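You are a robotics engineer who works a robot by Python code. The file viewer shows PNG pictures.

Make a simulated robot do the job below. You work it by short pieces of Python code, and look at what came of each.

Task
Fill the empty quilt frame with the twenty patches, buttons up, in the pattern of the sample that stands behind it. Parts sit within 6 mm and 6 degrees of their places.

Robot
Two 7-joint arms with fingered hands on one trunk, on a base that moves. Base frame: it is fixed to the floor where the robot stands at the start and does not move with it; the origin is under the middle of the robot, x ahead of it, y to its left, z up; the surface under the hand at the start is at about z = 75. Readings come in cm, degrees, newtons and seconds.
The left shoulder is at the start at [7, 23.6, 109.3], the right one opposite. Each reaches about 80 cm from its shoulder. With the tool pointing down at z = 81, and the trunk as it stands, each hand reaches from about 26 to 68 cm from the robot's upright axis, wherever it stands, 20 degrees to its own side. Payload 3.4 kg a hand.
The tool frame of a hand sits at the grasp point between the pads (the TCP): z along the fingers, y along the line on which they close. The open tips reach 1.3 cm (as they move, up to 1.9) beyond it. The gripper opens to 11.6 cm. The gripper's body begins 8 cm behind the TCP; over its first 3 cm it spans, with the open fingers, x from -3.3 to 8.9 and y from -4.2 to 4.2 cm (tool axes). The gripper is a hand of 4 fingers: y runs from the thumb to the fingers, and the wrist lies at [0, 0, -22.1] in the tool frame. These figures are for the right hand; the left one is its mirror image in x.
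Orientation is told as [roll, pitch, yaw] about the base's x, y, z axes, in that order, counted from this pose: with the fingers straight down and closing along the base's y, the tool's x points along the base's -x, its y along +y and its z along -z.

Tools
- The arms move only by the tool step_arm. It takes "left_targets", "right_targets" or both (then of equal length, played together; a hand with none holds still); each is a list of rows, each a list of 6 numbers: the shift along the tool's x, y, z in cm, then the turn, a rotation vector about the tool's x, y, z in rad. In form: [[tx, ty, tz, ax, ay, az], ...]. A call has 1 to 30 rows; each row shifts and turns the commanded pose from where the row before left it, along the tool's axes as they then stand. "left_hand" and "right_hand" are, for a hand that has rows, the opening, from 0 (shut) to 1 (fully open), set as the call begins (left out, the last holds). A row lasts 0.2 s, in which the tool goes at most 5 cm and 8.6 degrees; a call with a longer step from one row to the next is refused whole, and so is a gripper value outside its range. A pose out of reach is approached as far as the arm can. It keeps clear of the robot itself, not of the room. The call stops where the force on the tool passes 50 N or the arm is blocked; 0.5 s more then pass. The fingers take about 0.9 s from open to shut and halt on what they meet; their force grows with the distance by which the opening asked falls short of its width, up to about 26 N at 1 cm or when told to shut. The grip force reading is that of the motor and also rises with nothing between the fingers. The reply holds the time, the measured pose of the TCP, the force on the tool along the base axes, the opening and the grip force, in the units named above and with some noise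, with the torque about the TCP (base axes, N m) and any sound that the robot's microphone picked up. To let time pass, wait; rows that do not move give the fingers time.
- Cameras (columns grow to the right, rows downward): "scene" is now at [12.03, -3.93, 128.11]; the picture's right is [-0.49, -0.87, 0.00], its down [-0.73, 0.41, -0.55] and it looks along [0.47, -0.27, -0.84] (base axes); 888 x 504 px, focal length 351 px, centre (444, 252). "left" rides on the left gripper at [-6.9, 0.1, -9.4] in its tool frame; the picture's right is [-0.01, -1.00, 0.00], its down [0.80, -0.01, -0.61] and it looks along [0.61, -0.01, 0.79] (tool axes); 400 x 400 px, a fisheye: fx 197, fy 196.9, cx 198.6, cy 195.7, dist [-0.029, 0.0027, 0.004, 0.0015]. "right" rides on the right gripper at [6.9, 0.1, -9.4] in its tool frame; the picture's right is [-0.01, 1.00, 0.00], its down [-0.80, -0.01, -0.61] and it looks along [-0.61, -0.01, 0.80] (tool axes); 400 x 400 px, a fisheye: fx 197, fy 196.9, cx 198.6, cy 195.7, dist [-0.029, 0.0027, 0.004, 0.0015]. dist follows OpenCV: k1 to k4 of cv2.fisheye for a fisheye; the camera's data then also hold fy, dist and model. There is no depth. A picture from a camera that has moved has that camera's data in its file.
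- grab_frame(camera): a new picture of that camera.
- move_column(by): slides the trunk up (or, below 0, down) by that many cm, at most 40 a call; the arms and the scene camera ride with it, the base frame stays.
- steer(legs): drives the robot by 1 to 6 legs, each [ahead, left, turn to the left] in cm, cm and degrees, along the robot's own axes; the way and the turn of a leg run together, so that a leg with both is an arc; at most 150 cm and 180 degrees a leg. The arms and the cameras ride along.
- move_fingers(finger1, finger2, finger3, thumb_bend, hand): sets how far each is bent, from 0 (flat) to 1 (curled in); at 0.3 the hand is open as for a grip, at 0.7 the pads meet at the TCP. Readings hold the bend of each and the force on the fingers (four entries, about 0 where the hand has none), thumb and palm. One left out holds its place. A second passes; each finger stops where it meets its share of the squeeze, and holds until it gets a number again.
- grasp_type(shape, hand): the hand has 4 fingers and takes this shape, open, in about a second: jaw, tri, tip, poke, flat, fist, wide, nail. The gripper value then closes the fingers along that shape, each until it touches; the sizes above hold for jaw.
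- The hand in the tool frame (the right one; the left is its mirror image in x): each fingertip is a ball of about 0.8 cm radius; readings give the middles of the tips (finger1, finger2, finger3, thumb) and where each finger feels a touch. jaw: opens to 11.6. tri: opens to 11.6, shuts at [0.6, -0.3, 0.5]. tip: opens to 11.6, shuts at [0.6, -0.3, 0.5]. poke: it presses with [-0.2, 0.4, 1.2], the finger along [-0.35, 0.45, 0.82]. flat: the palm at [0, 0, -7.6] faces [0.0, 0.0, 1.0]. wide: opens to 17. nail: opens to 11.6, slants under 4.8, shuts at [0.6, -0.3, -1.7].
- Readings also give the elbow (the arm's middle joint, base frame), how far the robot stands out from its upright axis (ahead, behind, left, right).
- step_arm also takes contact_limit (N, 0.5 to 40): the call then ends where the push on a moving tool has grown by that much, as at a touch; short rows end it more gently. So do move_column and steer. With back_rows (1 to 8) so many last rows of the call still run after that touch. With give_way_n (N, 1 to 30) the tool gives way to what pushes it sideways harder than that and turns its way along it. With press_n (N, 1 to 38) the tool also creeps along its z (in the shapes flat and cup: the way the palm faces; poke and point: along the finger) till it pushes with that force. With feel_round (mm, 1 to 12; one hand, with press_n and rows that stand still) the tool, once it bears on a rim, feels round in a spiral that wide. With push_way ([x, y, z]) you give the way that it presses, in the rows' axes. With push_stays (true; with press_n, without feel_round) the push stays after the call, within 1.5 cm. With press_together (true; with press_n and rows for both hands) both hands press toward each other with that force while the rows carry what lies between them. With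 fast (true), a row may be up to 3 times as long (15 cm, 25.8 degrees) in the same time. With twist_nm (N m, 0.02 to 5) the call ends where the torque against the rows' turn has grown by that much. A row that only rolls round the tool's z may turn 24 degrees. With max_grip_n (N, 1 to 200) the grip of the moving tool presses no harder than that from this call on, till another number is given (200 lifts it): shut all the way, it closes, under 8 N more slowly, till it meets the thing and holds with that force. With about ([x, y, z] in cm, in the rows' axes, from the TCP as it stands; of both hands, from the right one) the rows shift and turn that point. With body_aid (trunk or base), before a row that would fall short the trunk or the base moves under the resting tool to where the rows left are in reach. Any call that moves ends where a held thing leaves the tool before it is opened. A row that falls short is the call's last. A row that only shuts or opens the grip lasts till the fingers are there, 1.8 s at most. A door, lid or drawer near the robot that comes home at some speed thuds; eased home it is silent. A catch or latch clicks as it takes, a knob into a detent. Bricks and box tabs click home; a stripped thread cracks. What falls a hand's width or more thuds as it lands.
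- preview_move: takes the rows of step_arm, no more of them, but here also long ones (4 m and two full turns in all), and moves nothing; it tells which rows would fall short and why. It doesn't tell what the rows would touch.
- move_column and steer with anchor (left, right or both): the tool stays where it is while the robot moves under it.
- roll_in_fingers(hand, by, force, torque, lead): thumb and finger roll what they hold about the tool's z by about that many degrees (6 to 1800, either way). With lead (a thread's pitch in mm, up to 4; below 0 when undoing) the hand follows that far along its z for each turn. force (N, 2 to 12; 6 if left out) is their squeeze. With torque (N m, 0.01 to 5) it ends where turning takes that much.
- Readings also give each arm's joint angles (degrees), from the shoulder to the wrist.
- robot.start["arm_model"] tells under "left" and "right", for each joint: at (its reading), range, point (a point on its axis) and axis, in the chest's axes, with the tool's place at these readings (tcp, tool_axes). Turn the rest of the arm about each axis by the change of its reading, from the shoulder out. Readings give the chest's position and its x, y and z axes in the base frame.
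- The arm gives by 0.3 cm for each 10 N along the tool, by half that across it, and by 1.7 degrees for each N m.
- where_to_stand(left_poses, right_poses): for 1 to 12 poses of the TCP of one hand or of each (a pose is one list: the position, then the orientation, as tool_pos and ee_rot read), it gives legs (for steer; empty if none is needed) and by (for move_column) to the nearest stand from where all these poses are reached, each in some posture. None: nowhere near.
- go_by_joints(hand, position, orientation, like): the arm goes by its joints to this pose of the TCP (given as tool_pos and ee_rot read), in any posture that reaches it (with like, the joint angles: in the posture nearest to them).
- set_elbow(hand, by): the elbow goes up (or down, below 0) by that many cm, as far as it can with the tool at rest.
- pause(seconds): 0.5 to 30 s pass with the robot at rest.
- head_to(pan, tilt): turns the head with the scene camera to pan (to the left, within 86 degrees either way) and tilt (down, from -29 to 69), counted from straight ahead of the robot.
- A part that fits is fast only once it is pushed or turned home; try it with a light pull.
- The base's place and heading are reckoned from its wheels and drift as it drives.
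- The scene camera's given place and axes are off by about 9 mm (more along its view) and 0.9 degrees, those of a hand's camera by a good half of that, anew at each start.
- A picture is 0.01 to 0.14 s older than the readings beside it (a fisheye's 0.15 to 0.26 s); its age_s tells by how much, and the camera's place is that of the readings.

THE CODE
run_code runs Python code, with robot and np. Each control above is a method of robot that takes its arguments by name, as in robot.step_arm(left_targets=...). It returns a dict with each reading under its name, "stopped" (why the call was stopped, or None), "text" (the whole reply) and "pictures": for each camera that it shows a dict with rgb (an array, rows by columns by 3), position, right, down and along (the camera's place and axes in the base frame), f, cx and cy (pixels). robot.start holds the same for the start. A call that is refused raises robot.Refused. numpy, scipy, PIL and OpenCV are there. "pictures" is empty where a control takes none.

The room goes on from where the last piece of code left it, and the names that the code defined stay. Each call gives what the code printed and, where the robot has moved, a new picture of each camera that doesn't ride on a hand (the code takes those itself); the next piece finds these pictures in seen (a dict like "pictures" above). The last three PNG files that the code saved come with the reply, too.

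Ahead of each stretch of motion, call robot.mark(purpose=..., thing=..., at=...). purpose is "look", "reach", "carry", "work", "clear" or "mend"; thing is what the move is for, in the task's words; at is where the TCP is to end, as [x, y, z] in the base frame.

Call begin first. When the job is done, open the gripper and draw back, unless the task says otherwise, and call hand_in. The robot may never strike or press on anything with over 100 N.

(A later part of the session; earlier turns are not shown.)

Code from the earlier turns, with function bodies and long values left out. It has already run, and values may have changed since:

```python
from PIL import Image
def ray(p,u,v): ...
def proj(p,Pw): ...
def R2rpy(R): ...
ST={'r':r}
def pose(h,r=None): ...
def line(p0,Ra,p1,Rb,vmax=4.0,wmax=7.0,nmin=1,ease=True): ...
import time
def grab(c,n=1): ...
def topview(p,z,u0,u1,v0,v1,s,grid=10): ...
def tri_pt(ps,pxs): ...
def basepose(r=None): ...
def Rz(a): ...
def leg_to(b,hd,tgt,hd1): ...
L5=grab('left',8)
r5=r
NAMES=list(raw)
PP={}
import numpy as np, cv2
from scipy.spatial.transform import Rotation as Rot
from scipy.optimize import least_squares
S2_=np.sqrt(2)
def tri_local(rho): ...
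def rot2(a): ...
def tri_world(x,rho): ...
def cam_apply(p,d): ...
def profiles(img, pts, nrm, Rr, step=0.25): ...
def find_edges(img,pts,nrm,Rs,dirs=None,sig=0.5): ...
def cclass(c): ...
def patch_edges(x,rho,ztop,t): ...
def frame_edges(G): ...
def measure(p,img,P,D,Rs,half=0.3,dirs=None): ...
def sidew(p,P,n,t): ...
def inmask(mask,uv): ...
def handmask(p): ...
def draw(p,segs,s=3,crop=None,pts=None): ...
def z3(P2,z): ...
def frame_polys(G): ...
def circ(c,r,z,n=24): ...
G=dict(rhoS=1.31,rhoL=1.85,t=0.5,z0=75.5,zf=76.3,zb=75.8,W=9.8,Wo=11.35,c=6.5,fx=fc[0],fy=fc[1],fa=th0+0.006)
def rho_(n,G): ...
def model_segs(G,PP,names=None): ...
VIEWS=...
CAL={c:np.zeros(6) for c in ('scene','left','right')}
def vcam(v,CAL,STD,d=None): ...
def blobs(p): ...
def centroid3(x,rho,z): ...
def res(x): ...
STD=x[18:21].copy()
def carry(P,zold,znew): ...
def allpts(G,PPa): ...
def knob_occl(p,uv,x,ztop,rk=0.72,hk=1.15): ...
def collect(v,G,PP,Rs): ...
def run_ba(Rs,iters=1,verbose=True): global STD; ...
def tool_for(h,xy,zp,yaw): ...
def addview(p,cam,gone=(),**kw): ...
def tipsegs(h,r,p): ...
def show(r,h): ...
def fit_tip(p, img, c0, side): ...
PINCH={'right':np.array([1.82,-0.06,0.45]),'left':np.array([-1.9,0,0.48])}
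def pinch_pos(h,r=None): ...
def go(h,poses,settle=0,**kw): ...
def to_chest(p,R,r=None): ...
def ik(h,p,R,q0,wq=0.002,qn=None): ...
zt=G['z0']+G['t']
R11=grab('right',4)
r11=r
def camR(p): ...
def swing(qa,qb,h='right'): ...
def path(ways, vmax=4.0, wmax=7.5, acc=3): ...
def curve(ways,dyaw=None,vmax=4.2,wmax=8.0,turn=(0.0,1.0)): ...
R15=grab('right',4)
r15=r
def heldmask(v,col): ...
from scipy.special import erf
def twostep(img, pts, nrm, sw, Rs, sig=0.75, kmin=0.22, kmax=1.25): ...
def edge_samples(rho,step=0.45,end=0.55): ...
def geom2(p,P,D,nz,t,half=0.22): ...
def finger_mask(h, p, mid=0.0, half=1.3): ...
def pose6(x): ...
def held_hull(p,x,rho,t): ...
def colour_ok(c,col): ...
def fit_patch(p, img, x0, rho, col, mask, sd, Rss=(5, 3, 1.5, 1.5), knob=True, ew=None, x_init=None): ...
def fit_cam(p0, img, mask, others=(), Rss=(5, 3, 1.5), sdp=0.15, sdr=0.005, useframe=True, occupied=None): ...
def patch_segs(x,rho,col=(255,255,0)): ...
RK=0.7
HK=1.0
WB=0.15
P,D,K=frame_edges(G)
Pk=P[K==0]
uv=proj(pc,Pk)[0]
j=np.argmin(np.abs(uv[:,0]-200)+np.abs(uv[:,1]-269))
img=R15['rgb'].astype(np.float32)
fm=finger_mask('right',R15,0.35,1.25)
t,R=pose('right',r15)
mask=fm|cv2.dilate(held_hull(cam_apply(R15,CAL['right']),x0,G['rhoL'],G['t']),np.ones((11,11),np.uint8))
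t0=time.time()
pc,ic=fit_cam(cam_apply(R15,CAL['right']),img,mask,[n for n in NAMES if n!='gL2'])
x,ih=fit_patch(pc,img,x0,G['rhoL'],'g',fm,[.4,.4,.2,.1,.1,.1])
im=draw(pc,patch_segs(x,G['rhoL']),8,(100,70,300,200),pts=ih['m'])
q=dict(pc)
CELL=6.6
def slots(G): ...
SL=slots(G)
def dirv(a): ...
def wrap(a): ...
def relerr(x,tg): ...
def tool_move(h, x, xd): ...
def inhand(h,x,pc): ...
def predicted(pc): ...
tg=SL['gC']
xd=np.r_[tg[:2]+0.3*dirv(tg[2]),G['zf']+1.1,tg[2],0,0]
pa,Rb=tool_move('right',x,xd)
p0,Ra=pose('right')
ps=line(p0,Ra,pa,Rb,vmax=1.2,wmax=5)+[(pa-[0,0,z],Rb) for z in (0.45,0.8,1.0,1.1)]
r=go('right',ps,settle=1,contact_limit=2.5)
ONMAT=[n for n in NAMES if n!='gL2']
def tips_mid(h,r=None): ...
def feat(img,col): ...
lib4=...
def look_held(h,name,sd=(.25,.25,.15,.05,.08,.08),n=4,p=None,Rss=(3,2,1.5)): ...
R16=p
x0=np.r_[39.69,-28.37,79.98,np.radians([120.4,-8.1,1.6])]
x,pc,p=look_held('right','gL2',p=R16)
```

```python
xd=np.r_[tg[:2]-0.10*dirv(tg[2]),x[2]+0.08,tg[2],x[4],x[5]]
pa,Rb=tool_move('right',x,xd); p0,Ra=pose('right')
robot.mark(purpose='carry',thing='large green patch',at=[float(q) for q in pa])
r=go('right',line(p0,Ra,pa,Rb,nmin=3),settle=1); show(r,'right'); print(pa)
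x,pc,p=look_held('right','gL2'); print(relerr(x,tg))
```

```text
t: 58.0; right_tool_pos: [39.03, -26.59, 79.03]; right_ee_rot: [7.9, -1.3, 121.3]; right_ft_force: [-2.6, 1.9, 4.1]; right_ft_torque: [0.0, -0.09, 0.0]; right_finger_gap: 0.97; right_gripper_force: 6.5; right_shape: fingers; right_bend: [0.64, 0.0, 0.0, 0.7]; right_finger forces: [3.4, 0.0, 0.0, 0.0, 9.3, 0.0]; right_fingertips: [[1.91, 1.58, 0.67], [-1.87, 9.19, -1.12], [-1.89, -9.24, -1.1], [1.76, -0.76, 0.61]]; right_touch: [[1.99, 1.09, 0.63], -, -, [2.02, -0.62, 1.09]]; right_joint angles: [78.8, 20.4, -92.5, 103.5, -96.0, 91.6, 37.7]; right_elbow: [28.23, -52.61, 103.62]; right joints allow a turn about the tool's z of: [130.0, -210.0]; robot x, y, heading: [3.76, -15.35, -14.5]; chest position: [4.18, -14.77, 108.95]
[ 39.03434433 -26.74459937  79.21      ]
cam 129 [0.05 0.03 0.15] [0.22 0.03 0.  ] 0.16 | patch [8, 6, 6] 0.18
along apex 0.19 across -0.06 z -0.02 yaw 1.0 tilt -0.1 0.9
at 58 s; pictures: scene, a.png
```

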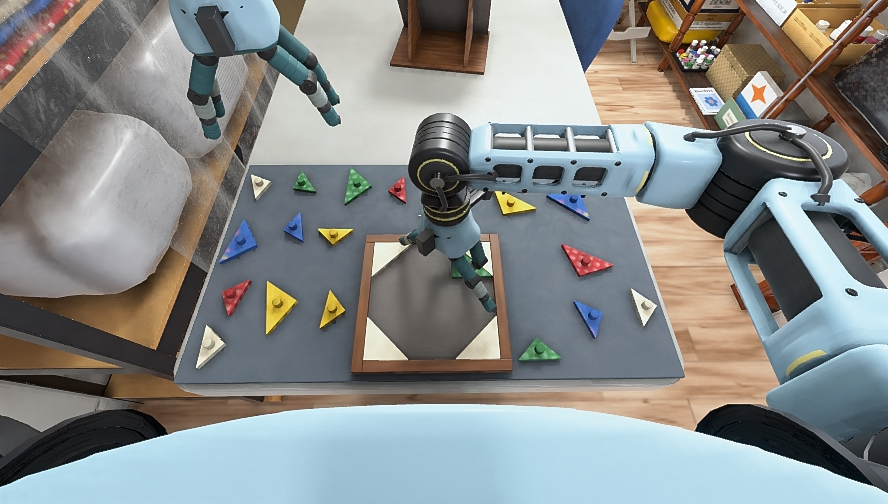

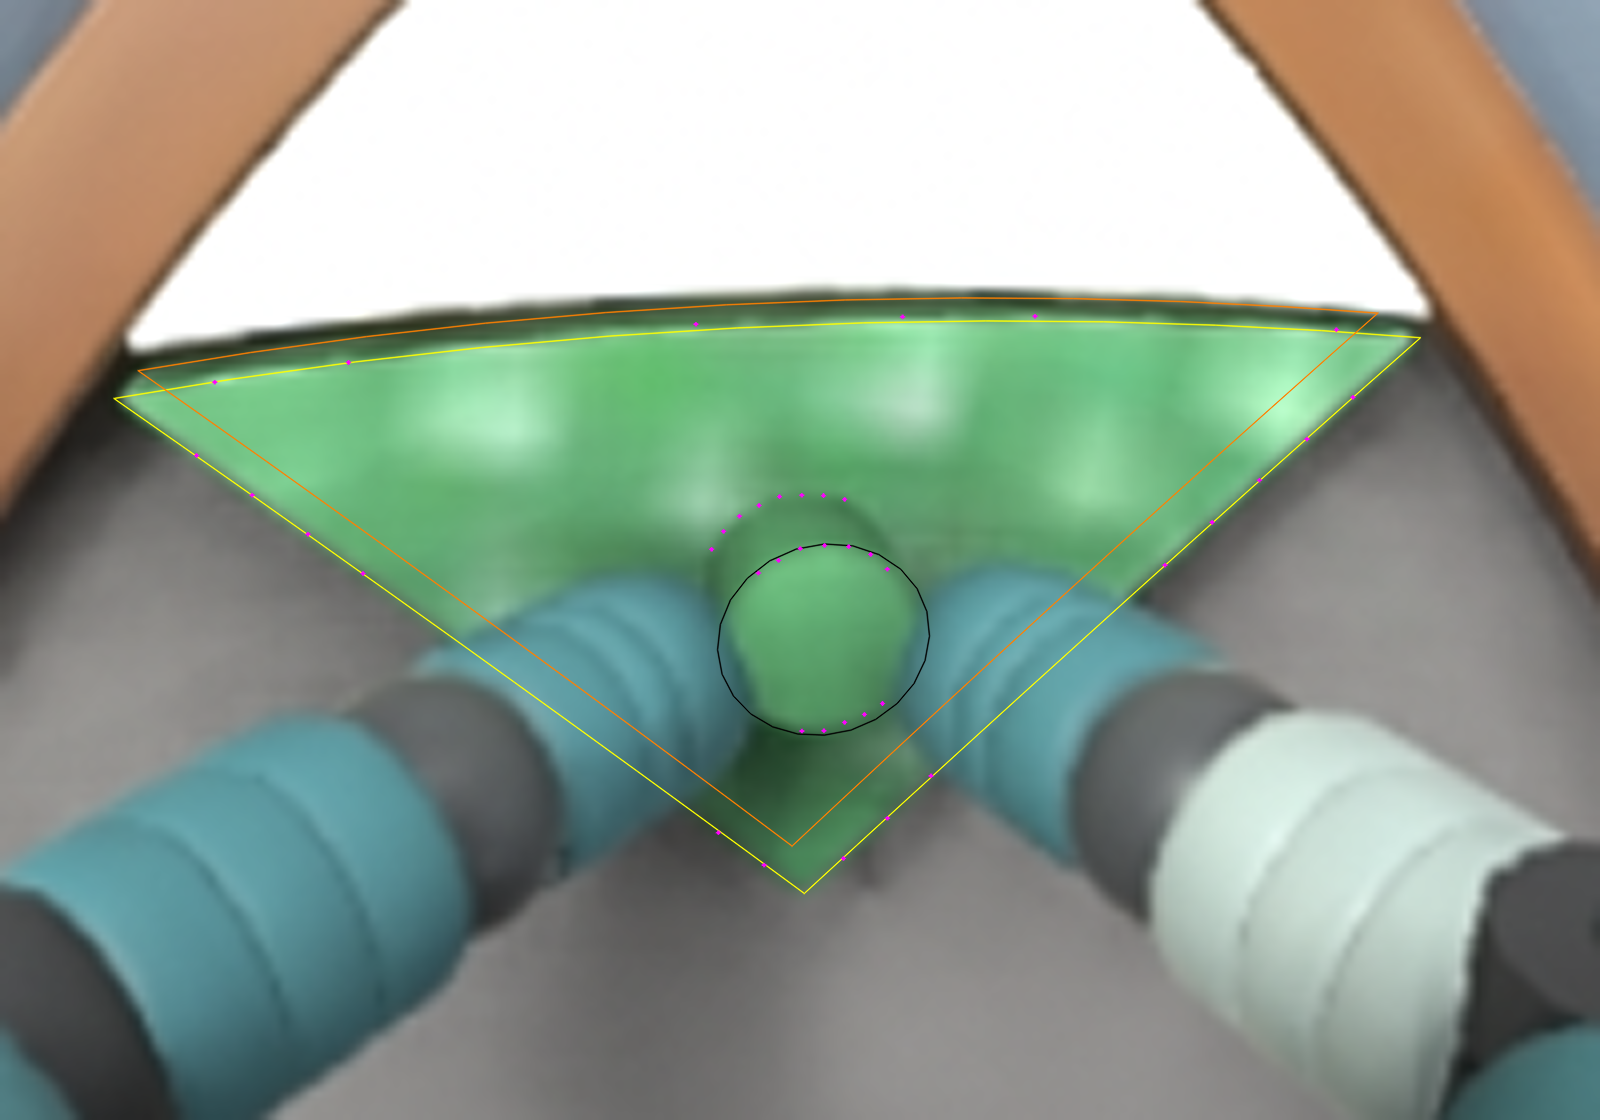

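```python
p0,Ra=pose('right'); pa=p0+np.r_[-0.03*dirv(tg[2]),0.27]
r=go('right',line(p0,Ra,pa,Ra,nmin=2),settle=2); show(r,'right'); print(pa)
x,pc,p=look_held('right','gL2'); print(relerr(x,tg))
```

```text
t: 59.3; right_tool_pos: [39.03, -26.52, 79.16]; right_ee_rot: [8.0, -1.5, 121.2]; right_ft_force: [-3.3, 0.2, 0.7]; right_mean force: [-2.17, 1.59, 0.72]; right_ft_torque: [0.04, 0.02, -0.01]; right_finger_gap: 1.01; right_gripper_force: 3.7; right_shape: fingers; right_bend: [0.64, 0.0, 0.0, 0.68]; right_finger forces: [3.9, 0.1, 0.0, 0.0, 3.9, 0.0]; right_fingertips: [[1.91, 1.58, 0.67], [-1.87, 9.19, -1.12], [-1.89, -9.24, -1.1], [1.99, -0.82, 0.37]]; right_touch: [[1.95, 0.97, 0.62], -, -, [1.94, -0.51, 0.62]]; right_joint angles: [78.8, 20.5, -92.4, 103.4, -95.8, 91.7, 37.5]; right_elbow: [28.17, -52.67, 103.91]; right joints allow a turn about the tool's z of: [130.0, -210.0]; robot x, y, heading: [3.77, -15.36, -14.5]; chest position: [4.22, -14.8, 108.95]
[ 39.04533519 -26.61578434  79.3       ]
cam 127 [ 0.1  -0.02  0.15] [0.14 0.1  0.  ] 0.15 | patch [7, 17, 6] 0.23
along apex 0.12 across -0.12 z -0.07 yaw 0.5 tilt 0.5 -3.4
at 59 s; pictures: scene, a.png
```

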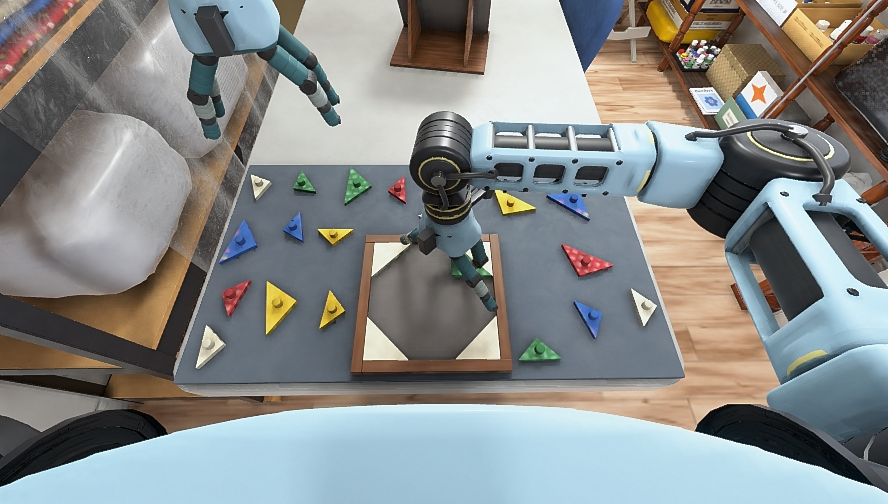

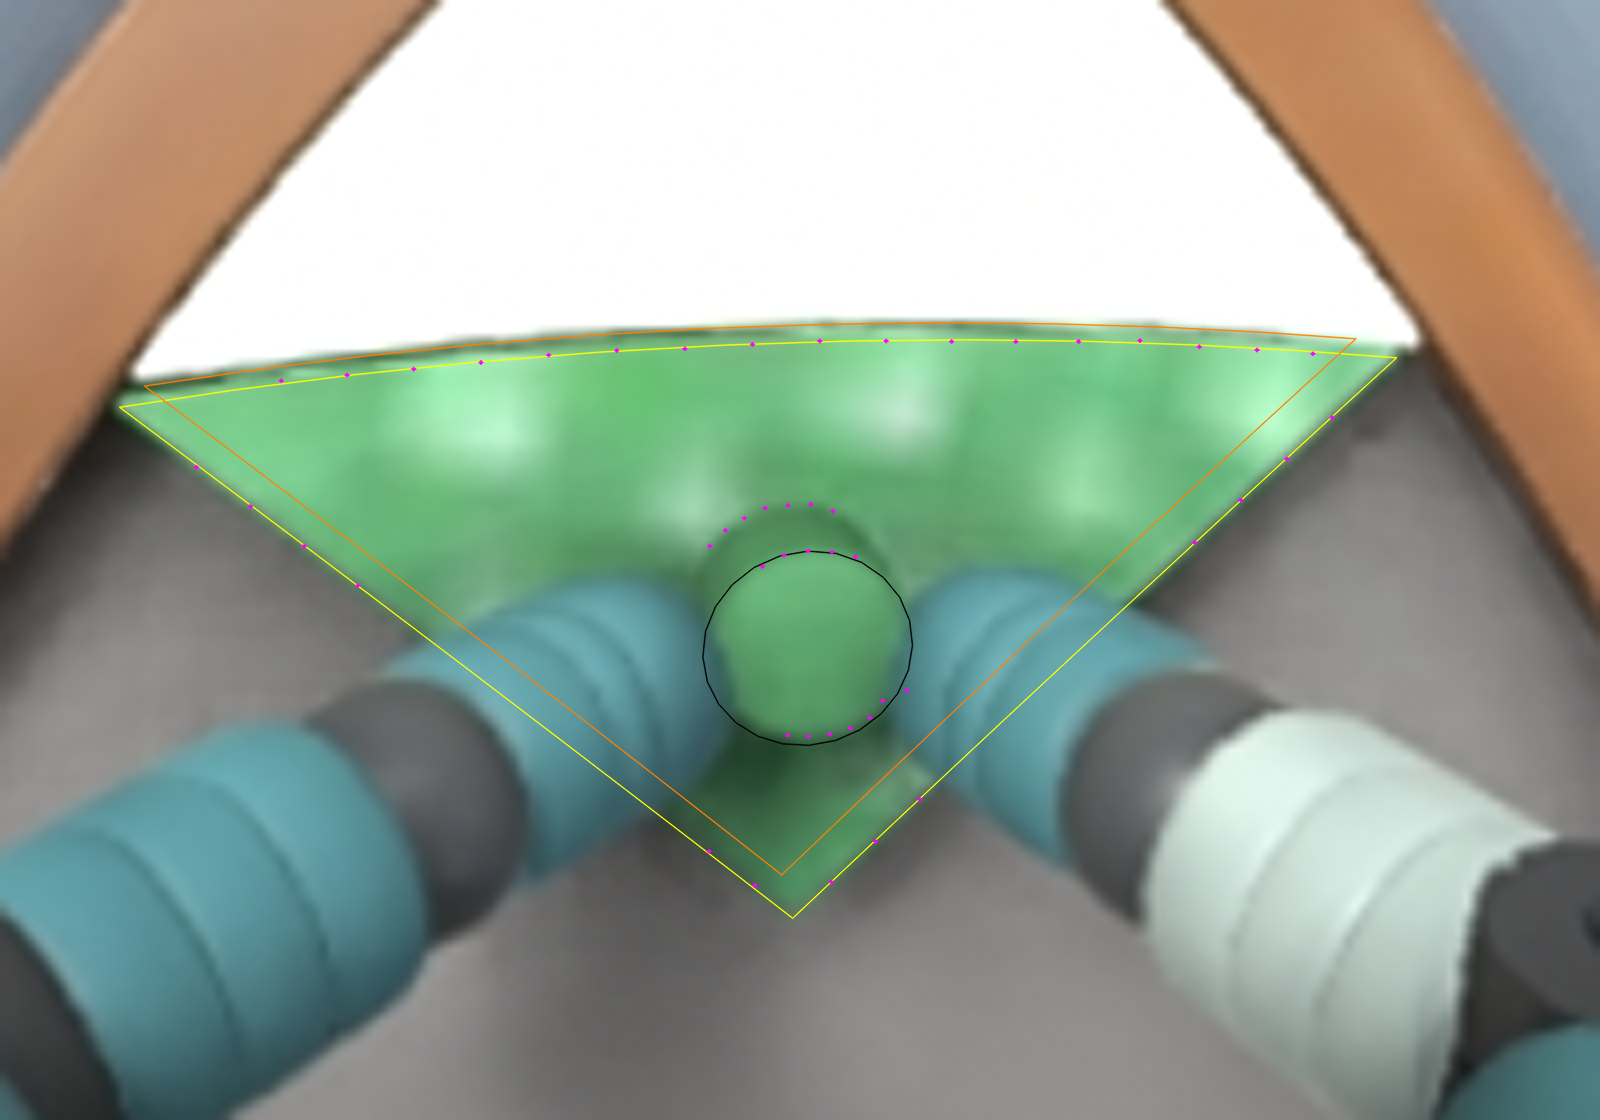

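```python
PLACED={}   # slot -> (name, [x,y,yaw])
def solids(skip=None):
    W,Wo,c=G['W'],G['Wo'],G['c']; out=[]
    for k in range(4):
        Rm=rot2(G['fa']+k*np.pi/2); f=lambda P:np.array(P)@Rm.T+[G['fx'],G['fy']]
        out+=[f([(W,W-c),(W,W),(W-c,W)]),f([(W,-Wo),(Wo,-Wo),(Wo,Wo),(W,Wo)])]
    return out+[tri_world(x,G['rho'+n[1]]) for s,(n,x) in PLACED.items() if s!=skip]
def in_polys(P2,polys):
    ins=np.zeros(len(P2),bool)
    for q in polys:
        e=np.roll(q,-1,0)-q; d=P2[:,None]-q[None]; ins|=((e[None,:,0]*d[...,1]-e[None,:,1]*d[...,0])>=0).all(1)
    return ins
def vis_side(p,Pw,t,skip=None):
    # share of the side face under each top-edge point that neighbours do not hide
    polys=solids(skip); fr=np.linspace(0.05,1,20); vis=np.ones(len(Pw))
    for f in fr[::-1]:
        Q=Pw-[0,0,t*f]; k=(G['zf']-Q[:,2])/(p['position'][2]-Q[:,2]); X=Q+(p['position']-Q)*k[:,None]
        vis=np.where((k>0)&in_polys(X[:,:2],polys),f-0.05,vis)
    return vis
lib4=lib4.replace("knob=True,ew=None,x_init=None)","knob=True,skip=None,x_init=None)").replace("w0=np.ones(len(P)) if ew is None else ew(Pw,D@Rm.T); ok&=w0>0","vs=vis_side(p,Pw,t,skip); w0=np.where((vs<0.99)&(sw>0),0.7,1.0)")
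lib4=lib4.replace("swi=np.where(w0[i]<0.9,np.minimum(sw[i],0),sw[i])","swi=np.where(sw[i]>0,sw[i]*vs[i],sw[i])").replace("hs=np.where(swi[g]>0.3,0.5,0.0)","hs=np.where((swi[g]>0.3)&(vs[i]>0.99),0.5,0.0)")
lib4=lib4.replace("sig=0.75 if col=='w' else 0.9)","sig=0.75 if col=='w' else 0.9,kmax=np.where(Pw[i,2]<G['zf']+0.4,0.6,1.25))").replace("kk=ks if w_>0.3","ks=np.linspace(kmin,kmax[j] if np.ndim(kmax) else kmax,7); kk=ks if w_>0.3").replace("; ks=np.linspace(kmin,kmax,7)\n","\n")
exec(lib4)
x,pc,p=look_held('right','gL2',p=p,sd=(.25,.25,.1,.05,.04,.04)); print(relerr(x,tg))
p0,Ra=pose('right'); pa=p0+np.r_[0.12*dirv(tg[2]+np.pi/2),0.0]; Rb=Rz(-0.4)@Ra
pa=pa+Ra@PINCH['right']-Rb@PINCH['right']
r=go('right',line(p0,Ra,pa,Rb,nmin=2),settle=2); show(r,'right'); print(pa)
x,pc,p=look_held('right','gL2',sd=(.25,.25,.1,.05,.04,.04)); print(relerr(x,tg))
```

```text
cam 127 [ 0.1  -0.02  0.15] [0.14 0.1  0.  ] 0.15 | patch [7, 17, 6] 0.2
along apex 0.02 across -0.13 z 0.06 yaw 1.0 tilt 1.0 -2.8
t: 60.7; right_tool_pos: [39.09, -26.77, 79.24]; right_ee_rot: [8.0, -1.6, 120.7]; right_ft_force: [0.9, 2.5, -0.5]; right_mean force: [0.43, 1.12, 0.13]; right_ft_torque: [0.02, -0.02, 0.02]; right_finger_gap: 0.92; right_gripper_force: 4.6; right_shape: fingers; right_bend: [0.63, 0.0, 0.0, 0.7]; right_finger forces: [3.9, 0.1, 0.0, 0.0, 5.9, 0.0]; right_fingertips: [[1.97, 1.66, 0.77], [-1.87, 9.19, -1.12], [-1.89, -9.24, -1.1], [1.78, -0.71, 0.46]]; right_touch: [[2.02, 1.04, 0.63], -, -, [1.93, -0.3, 0.79]]; right_joint angles: [79.0, 20.8, -92.2, 103.8, -95.6, 91.9, 38.1]; right_elbow: [28.14, -52.83, 103.85]; right joints allow a turn about the tool's z of: [130.0, -210.0]; robot x, y, heading: [3.77, -15.35, -14.5]; chest position: [4.25, -14.86, 108.93]
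[ 38.93901505 -26.57667862  79.16      ]
cam 128 [ 0.02  0.01 -0.06] [ 0.09 -0.05 -0.07] 0.14 | patch [7, 18, 6] 0.12
along apex -0.06 across 0.08 z 0.21 yaw 0.6 tilt 1.3 -3.3
at 61 s; pictures: scene, a.png
```

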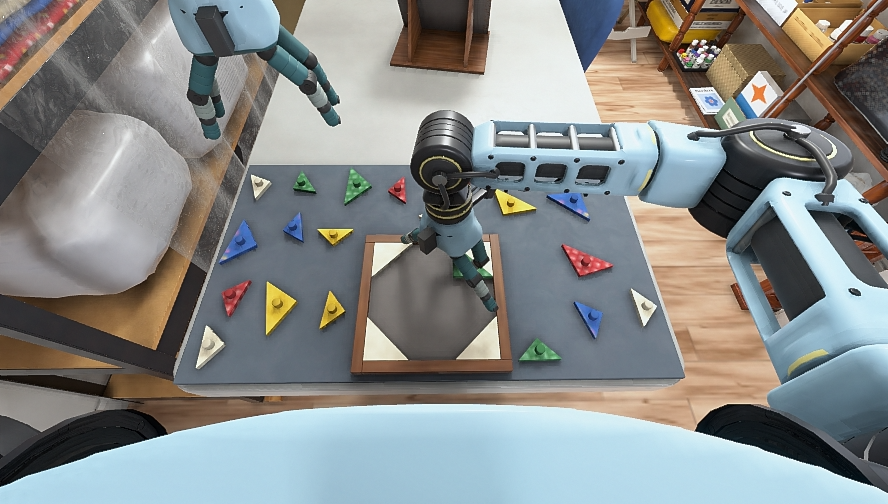

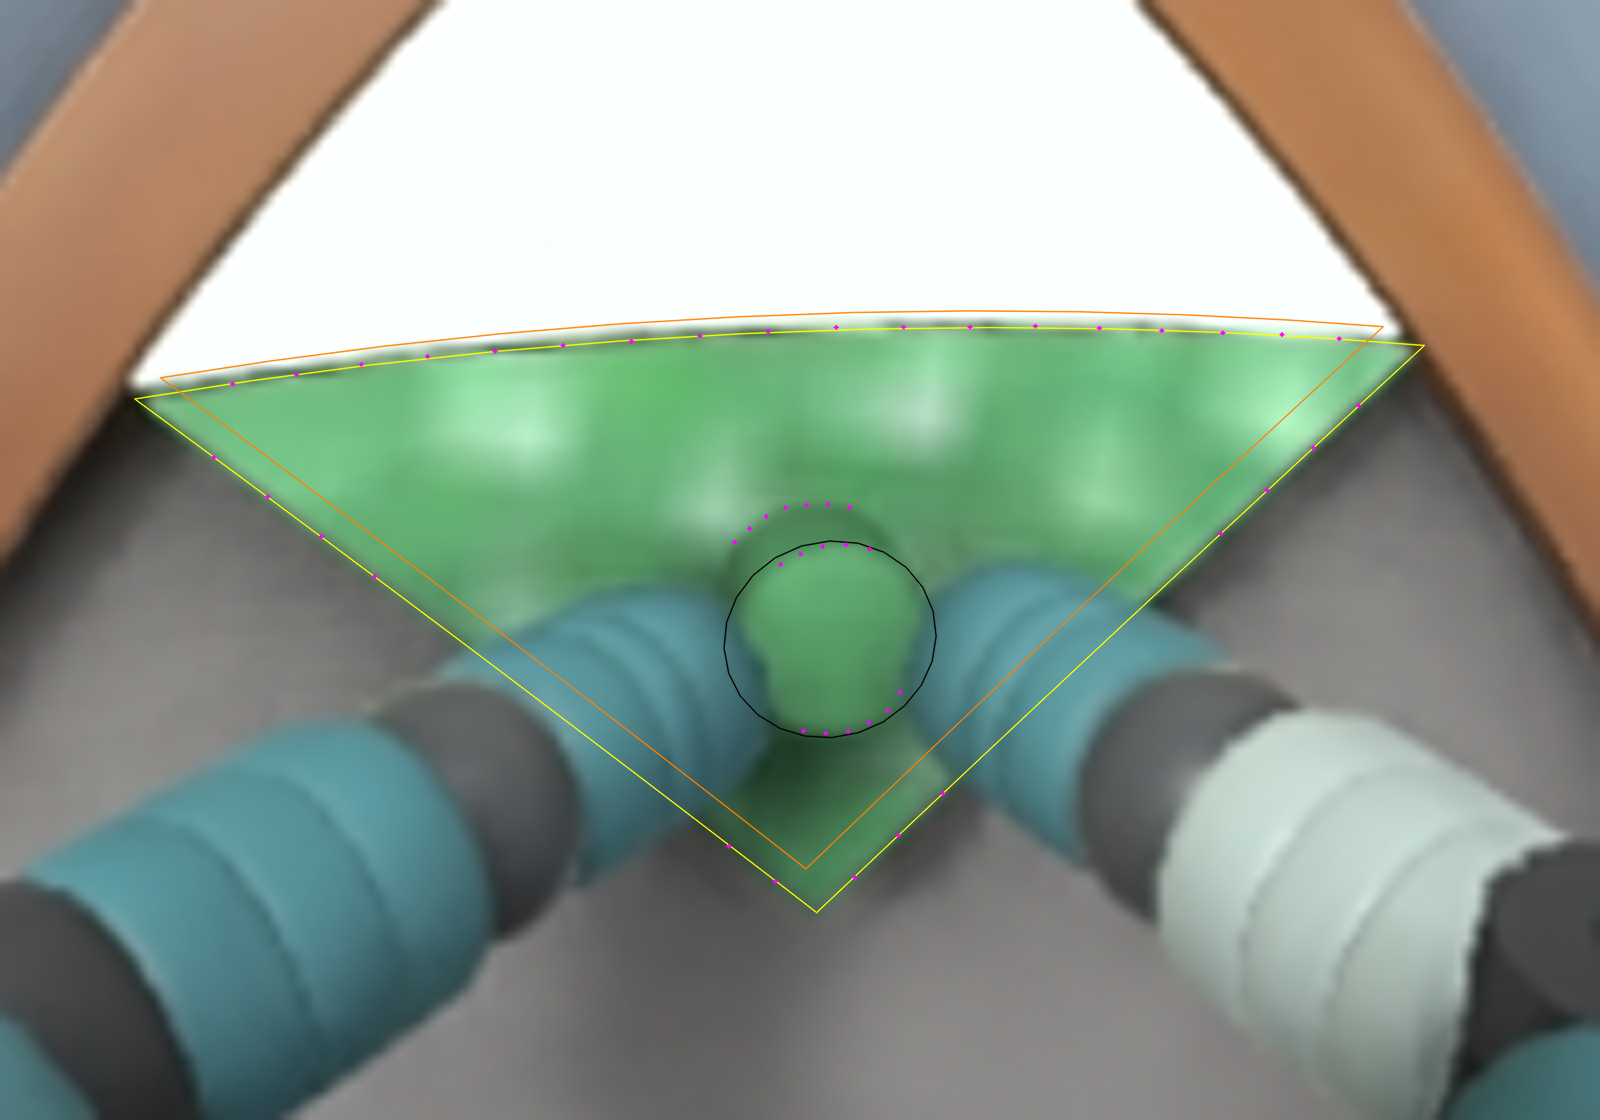

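```python
robot.mark(purpose='clear',thing='large green patch',at=[float(q) for q in pose('right')[0]])
r=ST['r']=robot.move_fingers(finger1=0.605,thumb_bend=0.605,hand='right'); show(r,'right')
def look_placed(h,slot,name,x3,p=None,n=4,save_=True):
    p=p or grab(h,n); img=p['rgb'].astype(np.float32); p0=cam_apply(p,CAL[h]); rho=G['rho'+name[1]]
    fm=finger_mask(h,p,*tips_mid(h)); x0=np.r_[x3[:2],G['zf'],x3[2],0,0]
    pc,ic=fit_cam(p0,img,fm,ONMAT,occupied=occupied)
    x,ih=fit_patch(pc,img,x0,rho,name[0],fm,[.2,.2,.02,.03,.004,.004],skip=slot)
    print('cam',ic['n'],ic['d'][:3].round(2),np.degrees(ic['d'][3:]).round(2),round(ic['med'],2),'| patch',ih['per'],round(ih['med'],2))
    PLACED[slot]=(name,x[[0,1,3]].copy())
    if save_: Image.fromarray(draw(pc,patch_segs(x,rho)[:1],8,(100,70,300,210),pts=ih['m'])).save('a.png')
    return x,pc,p
def occupied(P,D):
    N=np.stack([D[:,1],-D[:,0]],1); return in_polys(P[:,:2]+N*0.45,[tri_world(x,G['rho'+n[1]]) for n,x in PLACED.values()])
PLACED['gC']=('gL2',x[[0,1,3]].copy())
x,pc,p=look_placed('right','gC','gL2',x[[0,1,3]]); print(relerr(x,tg))
```

```text
t: 61.8; right_tool_pos: [39.04, -26.82, 79.24]; right_ee_rot: [8.1, -1.6, 120.7]; right_ft_force: [0.1, -0.4, 0.6]; right_mean force: [0.09, 0.4, -0.02]; right_ft_torque: [0.01, -0.01, -0.01]; right_finger_gap: 3.02; right_gripper_force: 0.0; right_shape: fingers; right_bend: [0.6, 0.0, 0.0, 0.6]; right_finger forces: [0.1, 0.0, 0.0, 0.0, 0.0, 0.1]; right_fingertips: [[1.88, 2.36, 0.48], [-1.87, 9.19, -1.12], [-1.89, -9.24, -1.1], [1.84, -2.19, 0.41]]; right_joint angles: [78.9, 20.8, -92.2, 103.9, -95.6, 91.9, 38.1]; right_elbow: [28.14, -52.83, 103.85]; robot x, y, heading: [3.77, -15.36, -14.5]; chest position: [4.22, -14.89, 108.93]
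cam 138 [ 0.05  0.03 -0.02] [ 0.08  0.02 -0.05] 0.17 | patch [8, 18, 8] 0.22
along apex 0.04 across 0.10 z 0.00 yaw 0.4 tilt -0.1 0.1
at 62 s; pictures: scene, a.png
```

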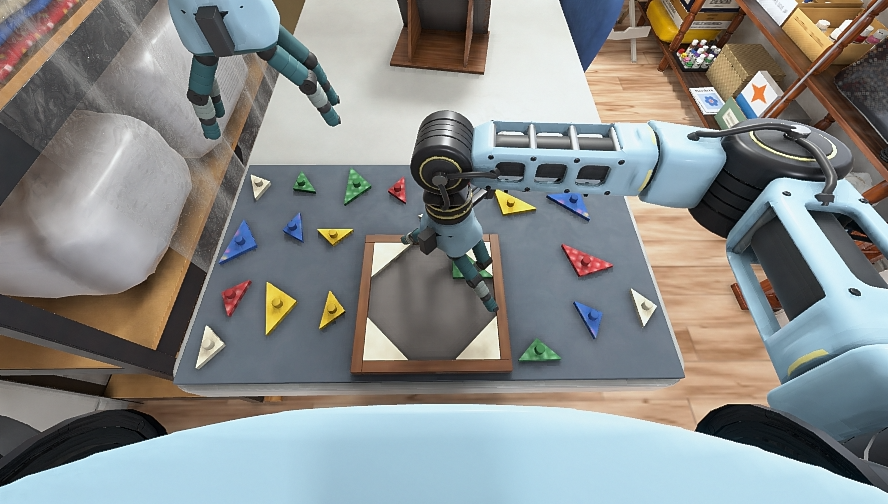

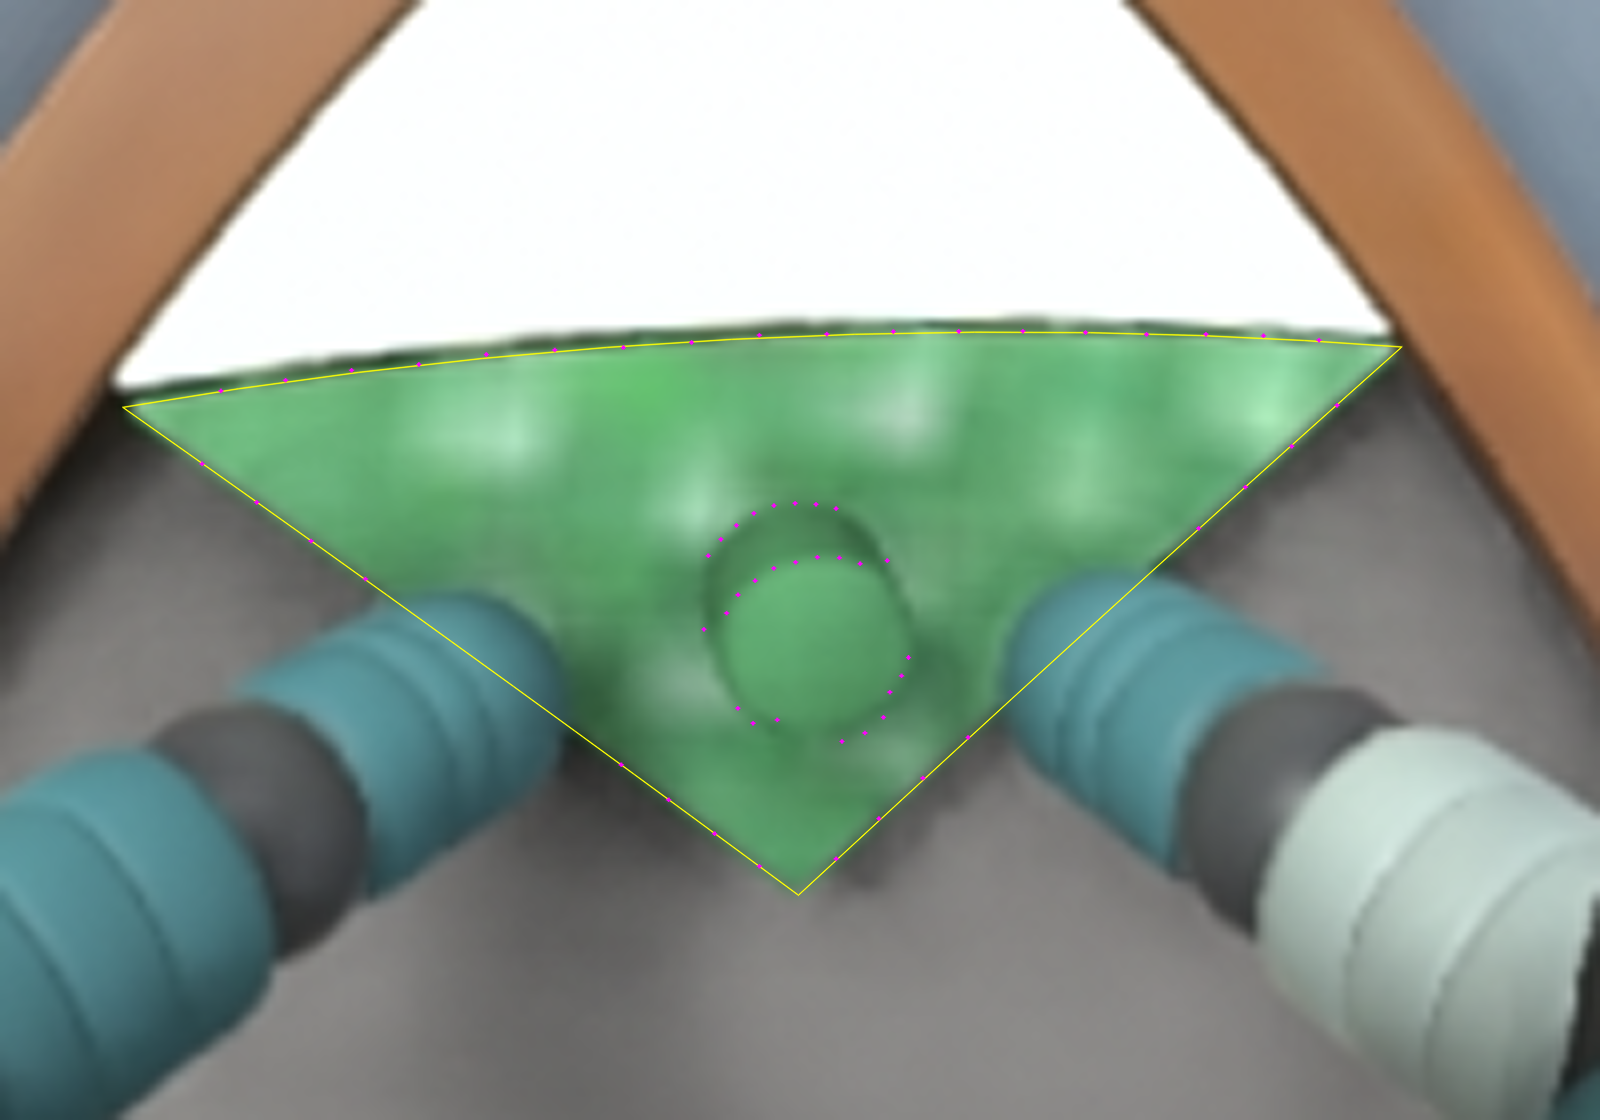

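```python
SEQ=[('right','rL2','rC'),('right','yL1','yC'),('right','bL1','bC'),('right','wS4','wT'),('right','gS2','gs'),('right','rL1','rE'),('right','wS2','wB'),('right','bS2','bs'),
     ('left','yL2','yE'),('left','wS3','wL'),('left','rS2','rs'),('left','bL2','bE'),('left','wS1','wR'),('left','yS2','ys'),('left','gL1','gE'),('left','gS1','gM'),('left','rS1','rM'),('left','bS1','bM'),('left','yS1','yM')]
PINCH={'right':np.array([1.85,0.0,0.45]),'left':np.array([-1.9,0,0.45])}
def j7_neutral(h,xy,z):
    p,R=tool_for(h,xy,z,90 if h=='right' else 0)
    q,e=ik(h,p,R,[95,30,-100,100,-90,80,0],wq=0.001)
    return (90+q[6] if h=='right' else 0-q[6]),q,e
def options(h,name,slot,placed):
    a=np.degrees(PP[name][2]); b=np.degrees(SL[slot][2]); n0,qa,ea=j7_neutral(h,PP[name],77.6); n1,qb,eb=j7_neutral(h,SL[slot],78.4); out=[]
    kn=np.array([SL[s][:2] for s in placed]); fc=np.array([G['fx'],G['fy']])
    for off in (0,90,-90,180):
        for k in (-1,0,1):
            y0=a+off+(180 if h=='left' else 0)+360*k
            for m in (-2,-1,0,1,2):
                y1=b+off+(180 if h=='left' else 0)+360*m
                if abs(y0-n0)>150 or abs(y1-n1)>150 or abs(y1-y0)>205: continue
                ok=True; sx=PINCH[h][0]
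                p,R=tool_for(h,PP[name],77.6,y0)
                for sg in (1,-1):
                    if np.linalg.norm(kn-(p+R@[-sx,sg*9.2,0])[:2],axis=1).min()<2.0: ok=False
                    if np.abs(rot2(G['fa']).T@((p+R@[sx,sg*2.4,0])[:2]-fc)).max()<G['Wo']+1.5: ok=False
                p,R=tool_for(h,SL[slot],78.4,y1)
                d=min(np.linalg.norm(kn-(p+R@[sx,sg*w,0])[:2],axis=1).min() for sg in (1,-1) for w in (1.5,2.3,2.6))
                if ok and d>1.8: out.append((y0,y1,off,{0:0,90:25,-90:25,180:90}[off]+max(0,abs(y0-n0)-110)+max(0,abs(y1-n1)-110),d))
    return out,(round(n0),round(n1),round(ea,2),round(eb,2),qa[3].round(),qb[3].round())
def plan(SEQ,start,placed):
    placed=list(placed); PL={}
    for h in ('right','left'):
        best=[(0,start[h],[])]
        for hh,name,slot in SEQ:
            if hh!=h: continue
            op,inf=options(h,name,slot,placed); placed.append(slot); print(name,slot,inf,len(op))
            best=[min(((c+abs(y-o[0])+abs(o[1]-o[0])+o[3],o[1],l+[(name,slot,o)]) for c,y,l in best),key=lambda q:q[0]) for o in op]
        for name,slot,o in min(best,key=lambda q:q[0])[2]: PL[name]=(h,slot,o[0],o[1],o[2]); print(h,name,slot,np.round(o,1))
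    return PL
PL=plan(SEQ,{'right':121,'left':-5},['gC'])
# where the patch sat in the camera's frame when the tips just touched it
img=R11['rgb'].astype(np.float32); fm=finger_mask('right',R11,*tips_mid('right',r11)); pc,ic=fit_cam(cam_apply(R11,CAL['right']),img,fm,ONMAT)
zt=G['z0']+G['t']; x,ih=fit_patch(pc,img,np.r_[PP['gL2'][:2],zt,PP['gL2'][2],0,0],G['rhoL'],'g',fm,[.2,.2,.02,.03,.004,.004]); print(ic['d'].round(3),x.round(2),ih['med'])
t,R=pose('right',r11); Rm=R.T@camR(R11); print('in camera',(camR(pc).T@(x[:3]-pc['position'])).round(3))
MOUNT={'right':(np.array([6.9,0.1,-9.48]),Rot.from_rotvec(np.radians([-29.2,-29.45,87.0])).as_matrix())}
t,R=pose('left',r5); MOUNT['left']=(np.array([-6.9,0.1,-9.48]),R.T@camR(L5))
def tool_from_cam(h,pc):
    a,B=MOUNT[h]; d=CAL[h]; a=a+B@d[:3]; B=B@Rot.from_rotvec(d[3:]).as_matrix(); R=camR(pc)@B.T
    return pc['position']-R@a,R
t,R=tool_from_cam('right',pc); print('in tool',(R.T@(x[:3]-t)).round(2),t.round(2),r11['right_tool_pos'],r11['right_fingertips'])
```

```text
rL2 rC (135, 165, np.float64(0.0), np.float64(0.0), np.float64(123.0), np.float64(91.0)) 3
yL1 yC (131, 182, np.float64(0.0), np.float64(0.0), np.float64(85.0), np.float64(129.0)) 1
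bL1 bC (117, 184, np.float64(0.0), np.float64(0.0), np.float64(87.0), np.float64(109.0)) 2
wS4 wT (123, 158, np.float64(0.0), np.float64(0.0), np.float64(137.0), np.float64(94.0)) 2
gS2 gs (168, 161, np.float64(1.25), np.float64(0.0), np.float64(144.0), np.float64(102.0)) 1
rL1 rE (122, 165, np.float64(0.0), np.float64(0.0), np.float64(43.0), np.float64(99.0)) 2
wS2 wB (142, 190, np.float64(0.0), np.float64(0.0), np.float64(74.0), np.float64(124.0)) 2
bS2 bs (146, 187, np.float64(0.0), np.float64(0.0), np.float64(143.0), np.float64(118.0)) 2
right rL2 rC [137.9 210.7   0.    0.    8.8]
right yL1 yC [222.2 120.7  90.   25.    8.8]
right bL1 bC [217.  210.7 -90.   25.    8.8]
right wS4 wT [257.8 165.7   0.   25.1   4.2]
right gS2 gs [167.  255.7 180.   90.    2. ]
right rL1 rE [  2.2 120.7   0.    9.5   2.7]
right wS2 wB [57.4 75.7 90.  29.6  5.3]
right bS2 bs [ 94.7  75.7 180.   91.3   2. ]
yL2 yE (11, -36, np.float64(0.0), np.float64(0.0), np.float64(142.0), np.float64(125.0)) 1
wS3 wL (38, -18, np.float64(1.72), np.float64(0.0), np.float64(144.0), np.float64(131.0)) 3
rS2 rs (30, -17, np.float64(0.0), np.float64(0.0), np.float64(135.0), np.float64(125.0)) 0
bL2 bE (37, -25, np.float64(0.0), np.float64(0.0), np.float64(113.0), np.float64(129.0)) 1
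Traceback (most recent call last):
  File "code46", line 37, in <module>
    PL=plan(SEQ,{'right':121,'left':-5},['gC'])
  File "code46", line 34, in plan
    best=[min(((c+abs(y-o[0])+abs(o[1]-o[0])+o[3],o[1],l+[(name,slot,o)]) for c,y,l in best),key=lambda q:q[0]) for o in op]
          ~~~^^^^^^^^^^^^^^^^^^^^^^^^^^^^^^^^^^^^^^^^^^^^^^^^^^^^^^^^^^^^^^^^^^^^^^^^^^^^^^^^^^^^^^^^^^^^^^^^^^
ValueError: min() iterable argument is empty
at 62 s; pictures: none, as the robot has not moved
```

```python
def options(h,name,slot,placed):
    a=np.degrees(PP[name][2]); b=np.degrees(SL[slot][2]); n0,qa,ea=j7_neutral(h,PP[name],77.6-DZ); n1,qb,eb=j7_neutral(h,SL[slot],78.4-DZ); out=[]
    kn=np.array([SL[s][:2] for s in placed]); fc=np.array([G['fx'],G['fy']])
    for off in range(-170,181,10):
        for k in (-2,-1,0,1):
            y0=a+off+(180 if h=='left' else 0)+360*k
            for m in (-2,-1,0,1,2):
                y1=b+off+(180 if h=='left' else 0)+360*m
                if abs(y0-n0)>152 or abs(y1-n1)>152 or abs(y1-y0)>215: continue
                ok=True; sx=PINCH[h][0]
                p,R=tool_for(h,PP[name],77.6,y0)
                for sg in (1,-1):
                    if np.linalg.norm(kn-(p+R@[-sx,sg*9.2,0])[:2],axis=1).min()<2.0: ok=False
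                    if np.abs(rot2(G['fa']).T@((p+R@[sx,sg*2.4,0])[:2]-fc)).max()<G['Wo']+1.5: ok=False
                p,R=tool_for(h,SL[slot],78.4,y1)
                d=min(np.linalg.norm(kn-(p+R@[sx,sg*w,0])[:2],axis=1).min() for sg in (1,-1) for w in (1.5,2.0,2.4))
                if ok and d>1.85: out.append((y0,y1,off,np.interp(abs(off),[0,20,90,180],[0,25,70,170])+max(0,abs(y0-n0)-125)+max(0,abs(y1-n1)-125)+40*max(0,2.2-d),d))
    return out,(round(n0),round(n1),float(round(ea,2)),float(round(eb,2)),float(qa[3].round()),float(qb[3].round()))
DZ=8
PL=plan(SEQ,{'right':121,'left':-5},['gC'])
img=R11['rgb'].astype(np.float32); fm=finger_mask('right',R11,*tips_mid('right',r11)); pc,ic=fit_cam(cam_apply(R11,CAL['right']),img,fm,ONMAT)
zt=G['z0']+G['t']; x,ih=fit_patch(pc,img,np.r_[PP['gL2'][:2],zt,PP['gL2'][2],0,0],G['rhoL'],'g',fm,[.2,.2,.02,.03,.004,.004]); print(ic['d'].round(3),x.round(2),ih['med'])
MOUNT={'right':(np.array([6.9,0.1,-9.48]),Rot.from_rotvec(np.radians([-29.2,-29.45,87.0])).as_matrix())}
t,R=pose('left',r5); MOUNT['left']=(np.array([-6.9,0.1,-9.48]),R.T@camR(L5))
def tool_from_cam(h,pc):
    a,B=MOUNT[h]; d=CAL[h]; a=a+B@d[:3]; B=B@Rot.from_rotvec(d[3:]).as_matrix(); R=camR(pc)@B.T
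    return pc['position']-R@a,R
t,R=tool_from_cam('right',pc); print('in tool',(R.T@(x[:3]-t)).round(2),t.round(2),r11['right_tool_pos'],r11['right_fingertips'])
for i,side in ((0,1),(3,-1)):
    c0=t+R@np.array(r11['right_fingertips'][i]); xx,m,e=fit_tip(pc,img,c0,side); d=ray(pc,*xx[:2]); dt=R.T@d; o=R.T@(pc['position']-t); print((o+dt*(0.45-o[2])/dt[2]).round(2),xx,e)
```

```text
rL2 rC (136, 163, 0.0, 0.0, 115.0, 84.0) 26
yL1 yC (129, 178, 0.0, 0.0, 77.0, 122.0) 15
bL1 bC (116, 181, 0.0, 0.0, 80.0, 103.0) 24
wS4 wT (127, 156, 0.0, 0.0, 129.0, 87.0) 19
gS2 gs (171, 160, 0.0, 0.0, 138.0, 95.0) 8
rL1 rE (113, 163, 0.0, 0.0, 25.0, 92.0) 11
wS2 wB (140, 185, 0.0, 0.0, 66.0, 117.0) 21
bS2 bs (148, 183, 0.0, 0.0, 134.0, 111.0) 14
right rL2 rC [137.9 210.7   0.    0.    8.9]
right yL1 yC [212.2 110.7  80.   63.6   8.6]
right bL1 bC [ 197.   190.7 -110.    92.2    8.4]
right wS4 wT [187.8  95.7 -70.   57.1   4.5]
right gS2 gs [ 87.  175.7 100.   88.5   2. ]
right rL1 rE [152.2 270.7 150.  136.7   2.2]
right wS2 wB [267.4 285.7 -60.   53.5   4.2]
right bS2 bs [274.7 255.7   0.   12.2   1.9]
yL2 yE (7, -35, 0.0, 0.0, 133.0, 118.0) 9
wS3 wL (27, -19, 0.0, 0.0, 140.0, 124.0) 26
rS2 rs (27, -17, 0.0, 0.0, 127.0, 118.0) 6
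bL2 bE (36, -24, 0.0, 0.0, 106.0, 122.0) 8
wS1 wR (54, -25, 0.0, 0.0, 67.0, 96.0) 25
yS2 ys (-12, -29, 0.0, 0.0, 132.0, 103.0) 6
gL1 gE (30, -23, 0.0, 0.0, 69.0, 100.0) 4
gS1 gM (42, -25, 0.0, 0.0, 70.0, 109.0) 21
rS1 rM (23, -21, 0.0, 0.0, 65.0, 109.0) 9
bS1 bM (25, -24, 0.0, 0.0, 101.0, 115.0) 13
yS1 yM (12, -28, 0.0, 0.0, 104.0, 115.0) 0
Traceback (most recent call last):
  File "code47", line 21, in <module>
    PL=plan(SEQ,{'right':121,'left':-5},['gC'])
  File "code46", line 35, in plan
    for name,slot,o in min(best,key=lambda q:q[0])[2]: PL[name]=(h,slot,o[0],o[1],o[2]); print(h,name,slot,np.round(o,1))
                       ~~~^^^^^^^^^^^^^^^^^^^^^^^^
ValueError: min() iterable argument is empty
at 62 s; pictures: none, as the robot has not moved
```

```python
import inspect
SEQ=[('right','rL2','rC'),('right','yL1','yC'),('right','bL1','bC'),('right','wS4','wT'),('right','gS2','gs'),('right','rL1','rE'),('right','wS2','wB'),('right','bS2','bs'),
     ('left','yL2','yE'),('left','wS3','wL'),('left','rS2','rs'),('left','bL2','bE'),('left','wS1','wR'),('left','yS2','ys'),('left','gL1','gE'),('left','yS1','yM'),('left','bS1','bM'),('left','rS1','rM'),('left','gS1','gM')]
_opt=options
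def options(h,name,slot,placed):
    o,inf=_opt(h,name,slot,placed)
    return [(a,b,off,c+1.5*np.interp(abs(off),[0,20,90,180],[0,25,70,170]),d) for a,b,off,c,d in o],inf
PL=plan(SEQ,{'right':121,'left':-5},['gC'])
img=R11['rgb'].astype(np.float32); fm=finger_mask('right',R11,*tips_mid('right',r11)); pc,ic=fit_cam(cam_apply(R11,CAL['right']),img,fm,ONMAT)
zt=G['z0']+G['t']; x,ih=fit_patch(pc,img,np.r_[PP['gL2'][:2],zt,PP['gL2'][2],0,0],G['rhoL'],'g',fm,[.2,.2,.02,.03,.004,.004]); print(ic['d'].round(3),x.round(2),ih['med'])
MOUNT={'right':(np.array([6.9,0.1,-9.48]),Rot.from_rotvec(np.radians([-29.2,-29.45,87.0])).as_matrix())}
t,R=pose('left',r5); MOUNT['left']=(np.array([-6.9,0.1,-9.48]),R.T@camR(L5))
def tool_from_cam(h,pc):
    a,B=MOUNT[h]; d=CAL[h]; a=a+B@d[:3]; B=B@Rot.from_rotvec(d[3:]).as_matrix(); R=camR(pc)@B.T
    return pc['position']-R@a,R
t,R=tool_from_cam('right',pc); print('in tool',(R.T@(x[:3]-t)).round(2),t.round(2),r11['right_tool_pos'],r11['right_fingertips'])
for i,side in ((0,1),(3,-1)):
    c0=t+R@np.array(r11['right_fingertips'][i]); xx,m,e=fit_tip(pc,img,c0,side); d=ray(pc,*xx[:2]); dt=R.T@d; o=R.T@(pc['position']-t); print((o+dt*(0.45-o[2])/dt[2]).round(2),xx,e)
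```

```text
rL2 rC (136, 163, 0.0, 0.0, 115.0, 84.0) 26
yL1 yC (129, 178, 0.0, 0.0, 77.0, 122.0) 15
bL1 bC (116, 181, 0.0, 0.0, 80.0, 103.0) 24
wS4 wT (127, 156, 0.0, 0.0, 129.0, 87.0) 19
gS2 gs (171, 160, 0.0, 0.0, 138.0, 95.0) 8
rL1 rE (113, 163, 0.0, 0.0, 25.0, 92.0) 11
wS2 wB (140, 185, 0.0, 0.0, 66.0, 117.0) 21
bS2 bs (148, 183, 0.0, 0.0, 134.0, 111.0) 14
right rL2 rC [137.9 210.7   0.    0.    8.9]
right yL1 yC [212.2 110.7  80.  158.9   8.6]
right bL1 bC [267.  260.7 -40.  121.    8.1]
right wS4 wT [257.8 165.7   0.    6.    4.3]
right gS2 gs [ 87.  175.7 100.  210.2   2. ]
right rL1 rE [  2.2 120.7   0.    0.    2.8]
right wS2 wB [257.4 275.7 -70.  142.9   4.5]
right bS2 bs [274.7 255.7   0.   12.2   1.9]
yL2 yE (7, -35, 0.0, 0.0, 133.0, 118.0) 9
wS3 wL (27, -19, 0.0, 0.0, 140.0, 124.0) 26
rS2 rs (27, -17, 0.0, 0.0, 127.0, 118.0) 6
bL2 bE (36, -24, 0.0, 0.0, 106.0, 122.0) 8
wS1 wR (54, -25, 0.0, 0.0, 67.0, 96.0) 25
yS2 ys (-12, -29, 0.0, 0.0, 132.0, 103.0) 6
gL1 gE (30, -23, 0.0, 0.0, 69.0, 100.0) 4
yS1 yM (12, -28, 0.0, 0.0, 104.0, 115.0) 13
bS1 bM (25, -24, 0.0, 0.0, 101.0, 115.0) 8
rS1 rM (23, -21, 0.0, 0.0, 65.0, 109.0) 3
gS1 gM (42, -25, 0.0, 0.0, 70.0, 109.0) 2
left yL2 yE [ 58.4  90.7 -30.   78.9   2.2]
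left wS3 wL [80.6 75.7  0.   0.   4.3]
left rS2 rs [-120.4  -14.3    0.    32.6    1.9]
left bL2 bE [63.8 30.7  0.   0.   2.8]
left wS1 wR [  97.2 -104.3    0.     0.     4.3]
left yS2 ys [-160.   -64.3  130.   309.     3. ]
left gL1 gE [ -85.5   50.7 -160.   378.6    2. ]
left yS1 yM [  45.4 -134.3   60.   126.8    2.7]
left bS1 bM [-89.8  75.7   0.   10.6   1.9]
left rS1 rM [-99.1 -14.3   0.   10.6   1.9]
left gS1 gM [ -69.6 -104.3    0.    10.6    1.9]
[-0.072 -0.066  0.073 -0.    -0.    -0.   ] [ 33.57 -38.03  76.6    1.47   0.     0.  ] 0.31551690075647615
in tool [1.95 0.03 1.42] [ 33.78 -36.09  78.03] [33.71, -36.07, 78.06] [[1.84, 1.98, 0.43], [-1.87, 9.19, -1.12], [-1.89, -9.24, -1.1], [1.92, -2.0, 0.48]]
[1.8  2.03 0.45] [233.56856082 156.32442489  14.90493114] 0.06730585822204294
[ 1.84 -1.94  0.45] [158.0936651  156.244975    14.38275527] 0.16578087827878285
at 62 s; pictures: none, as the robot has not moved
```

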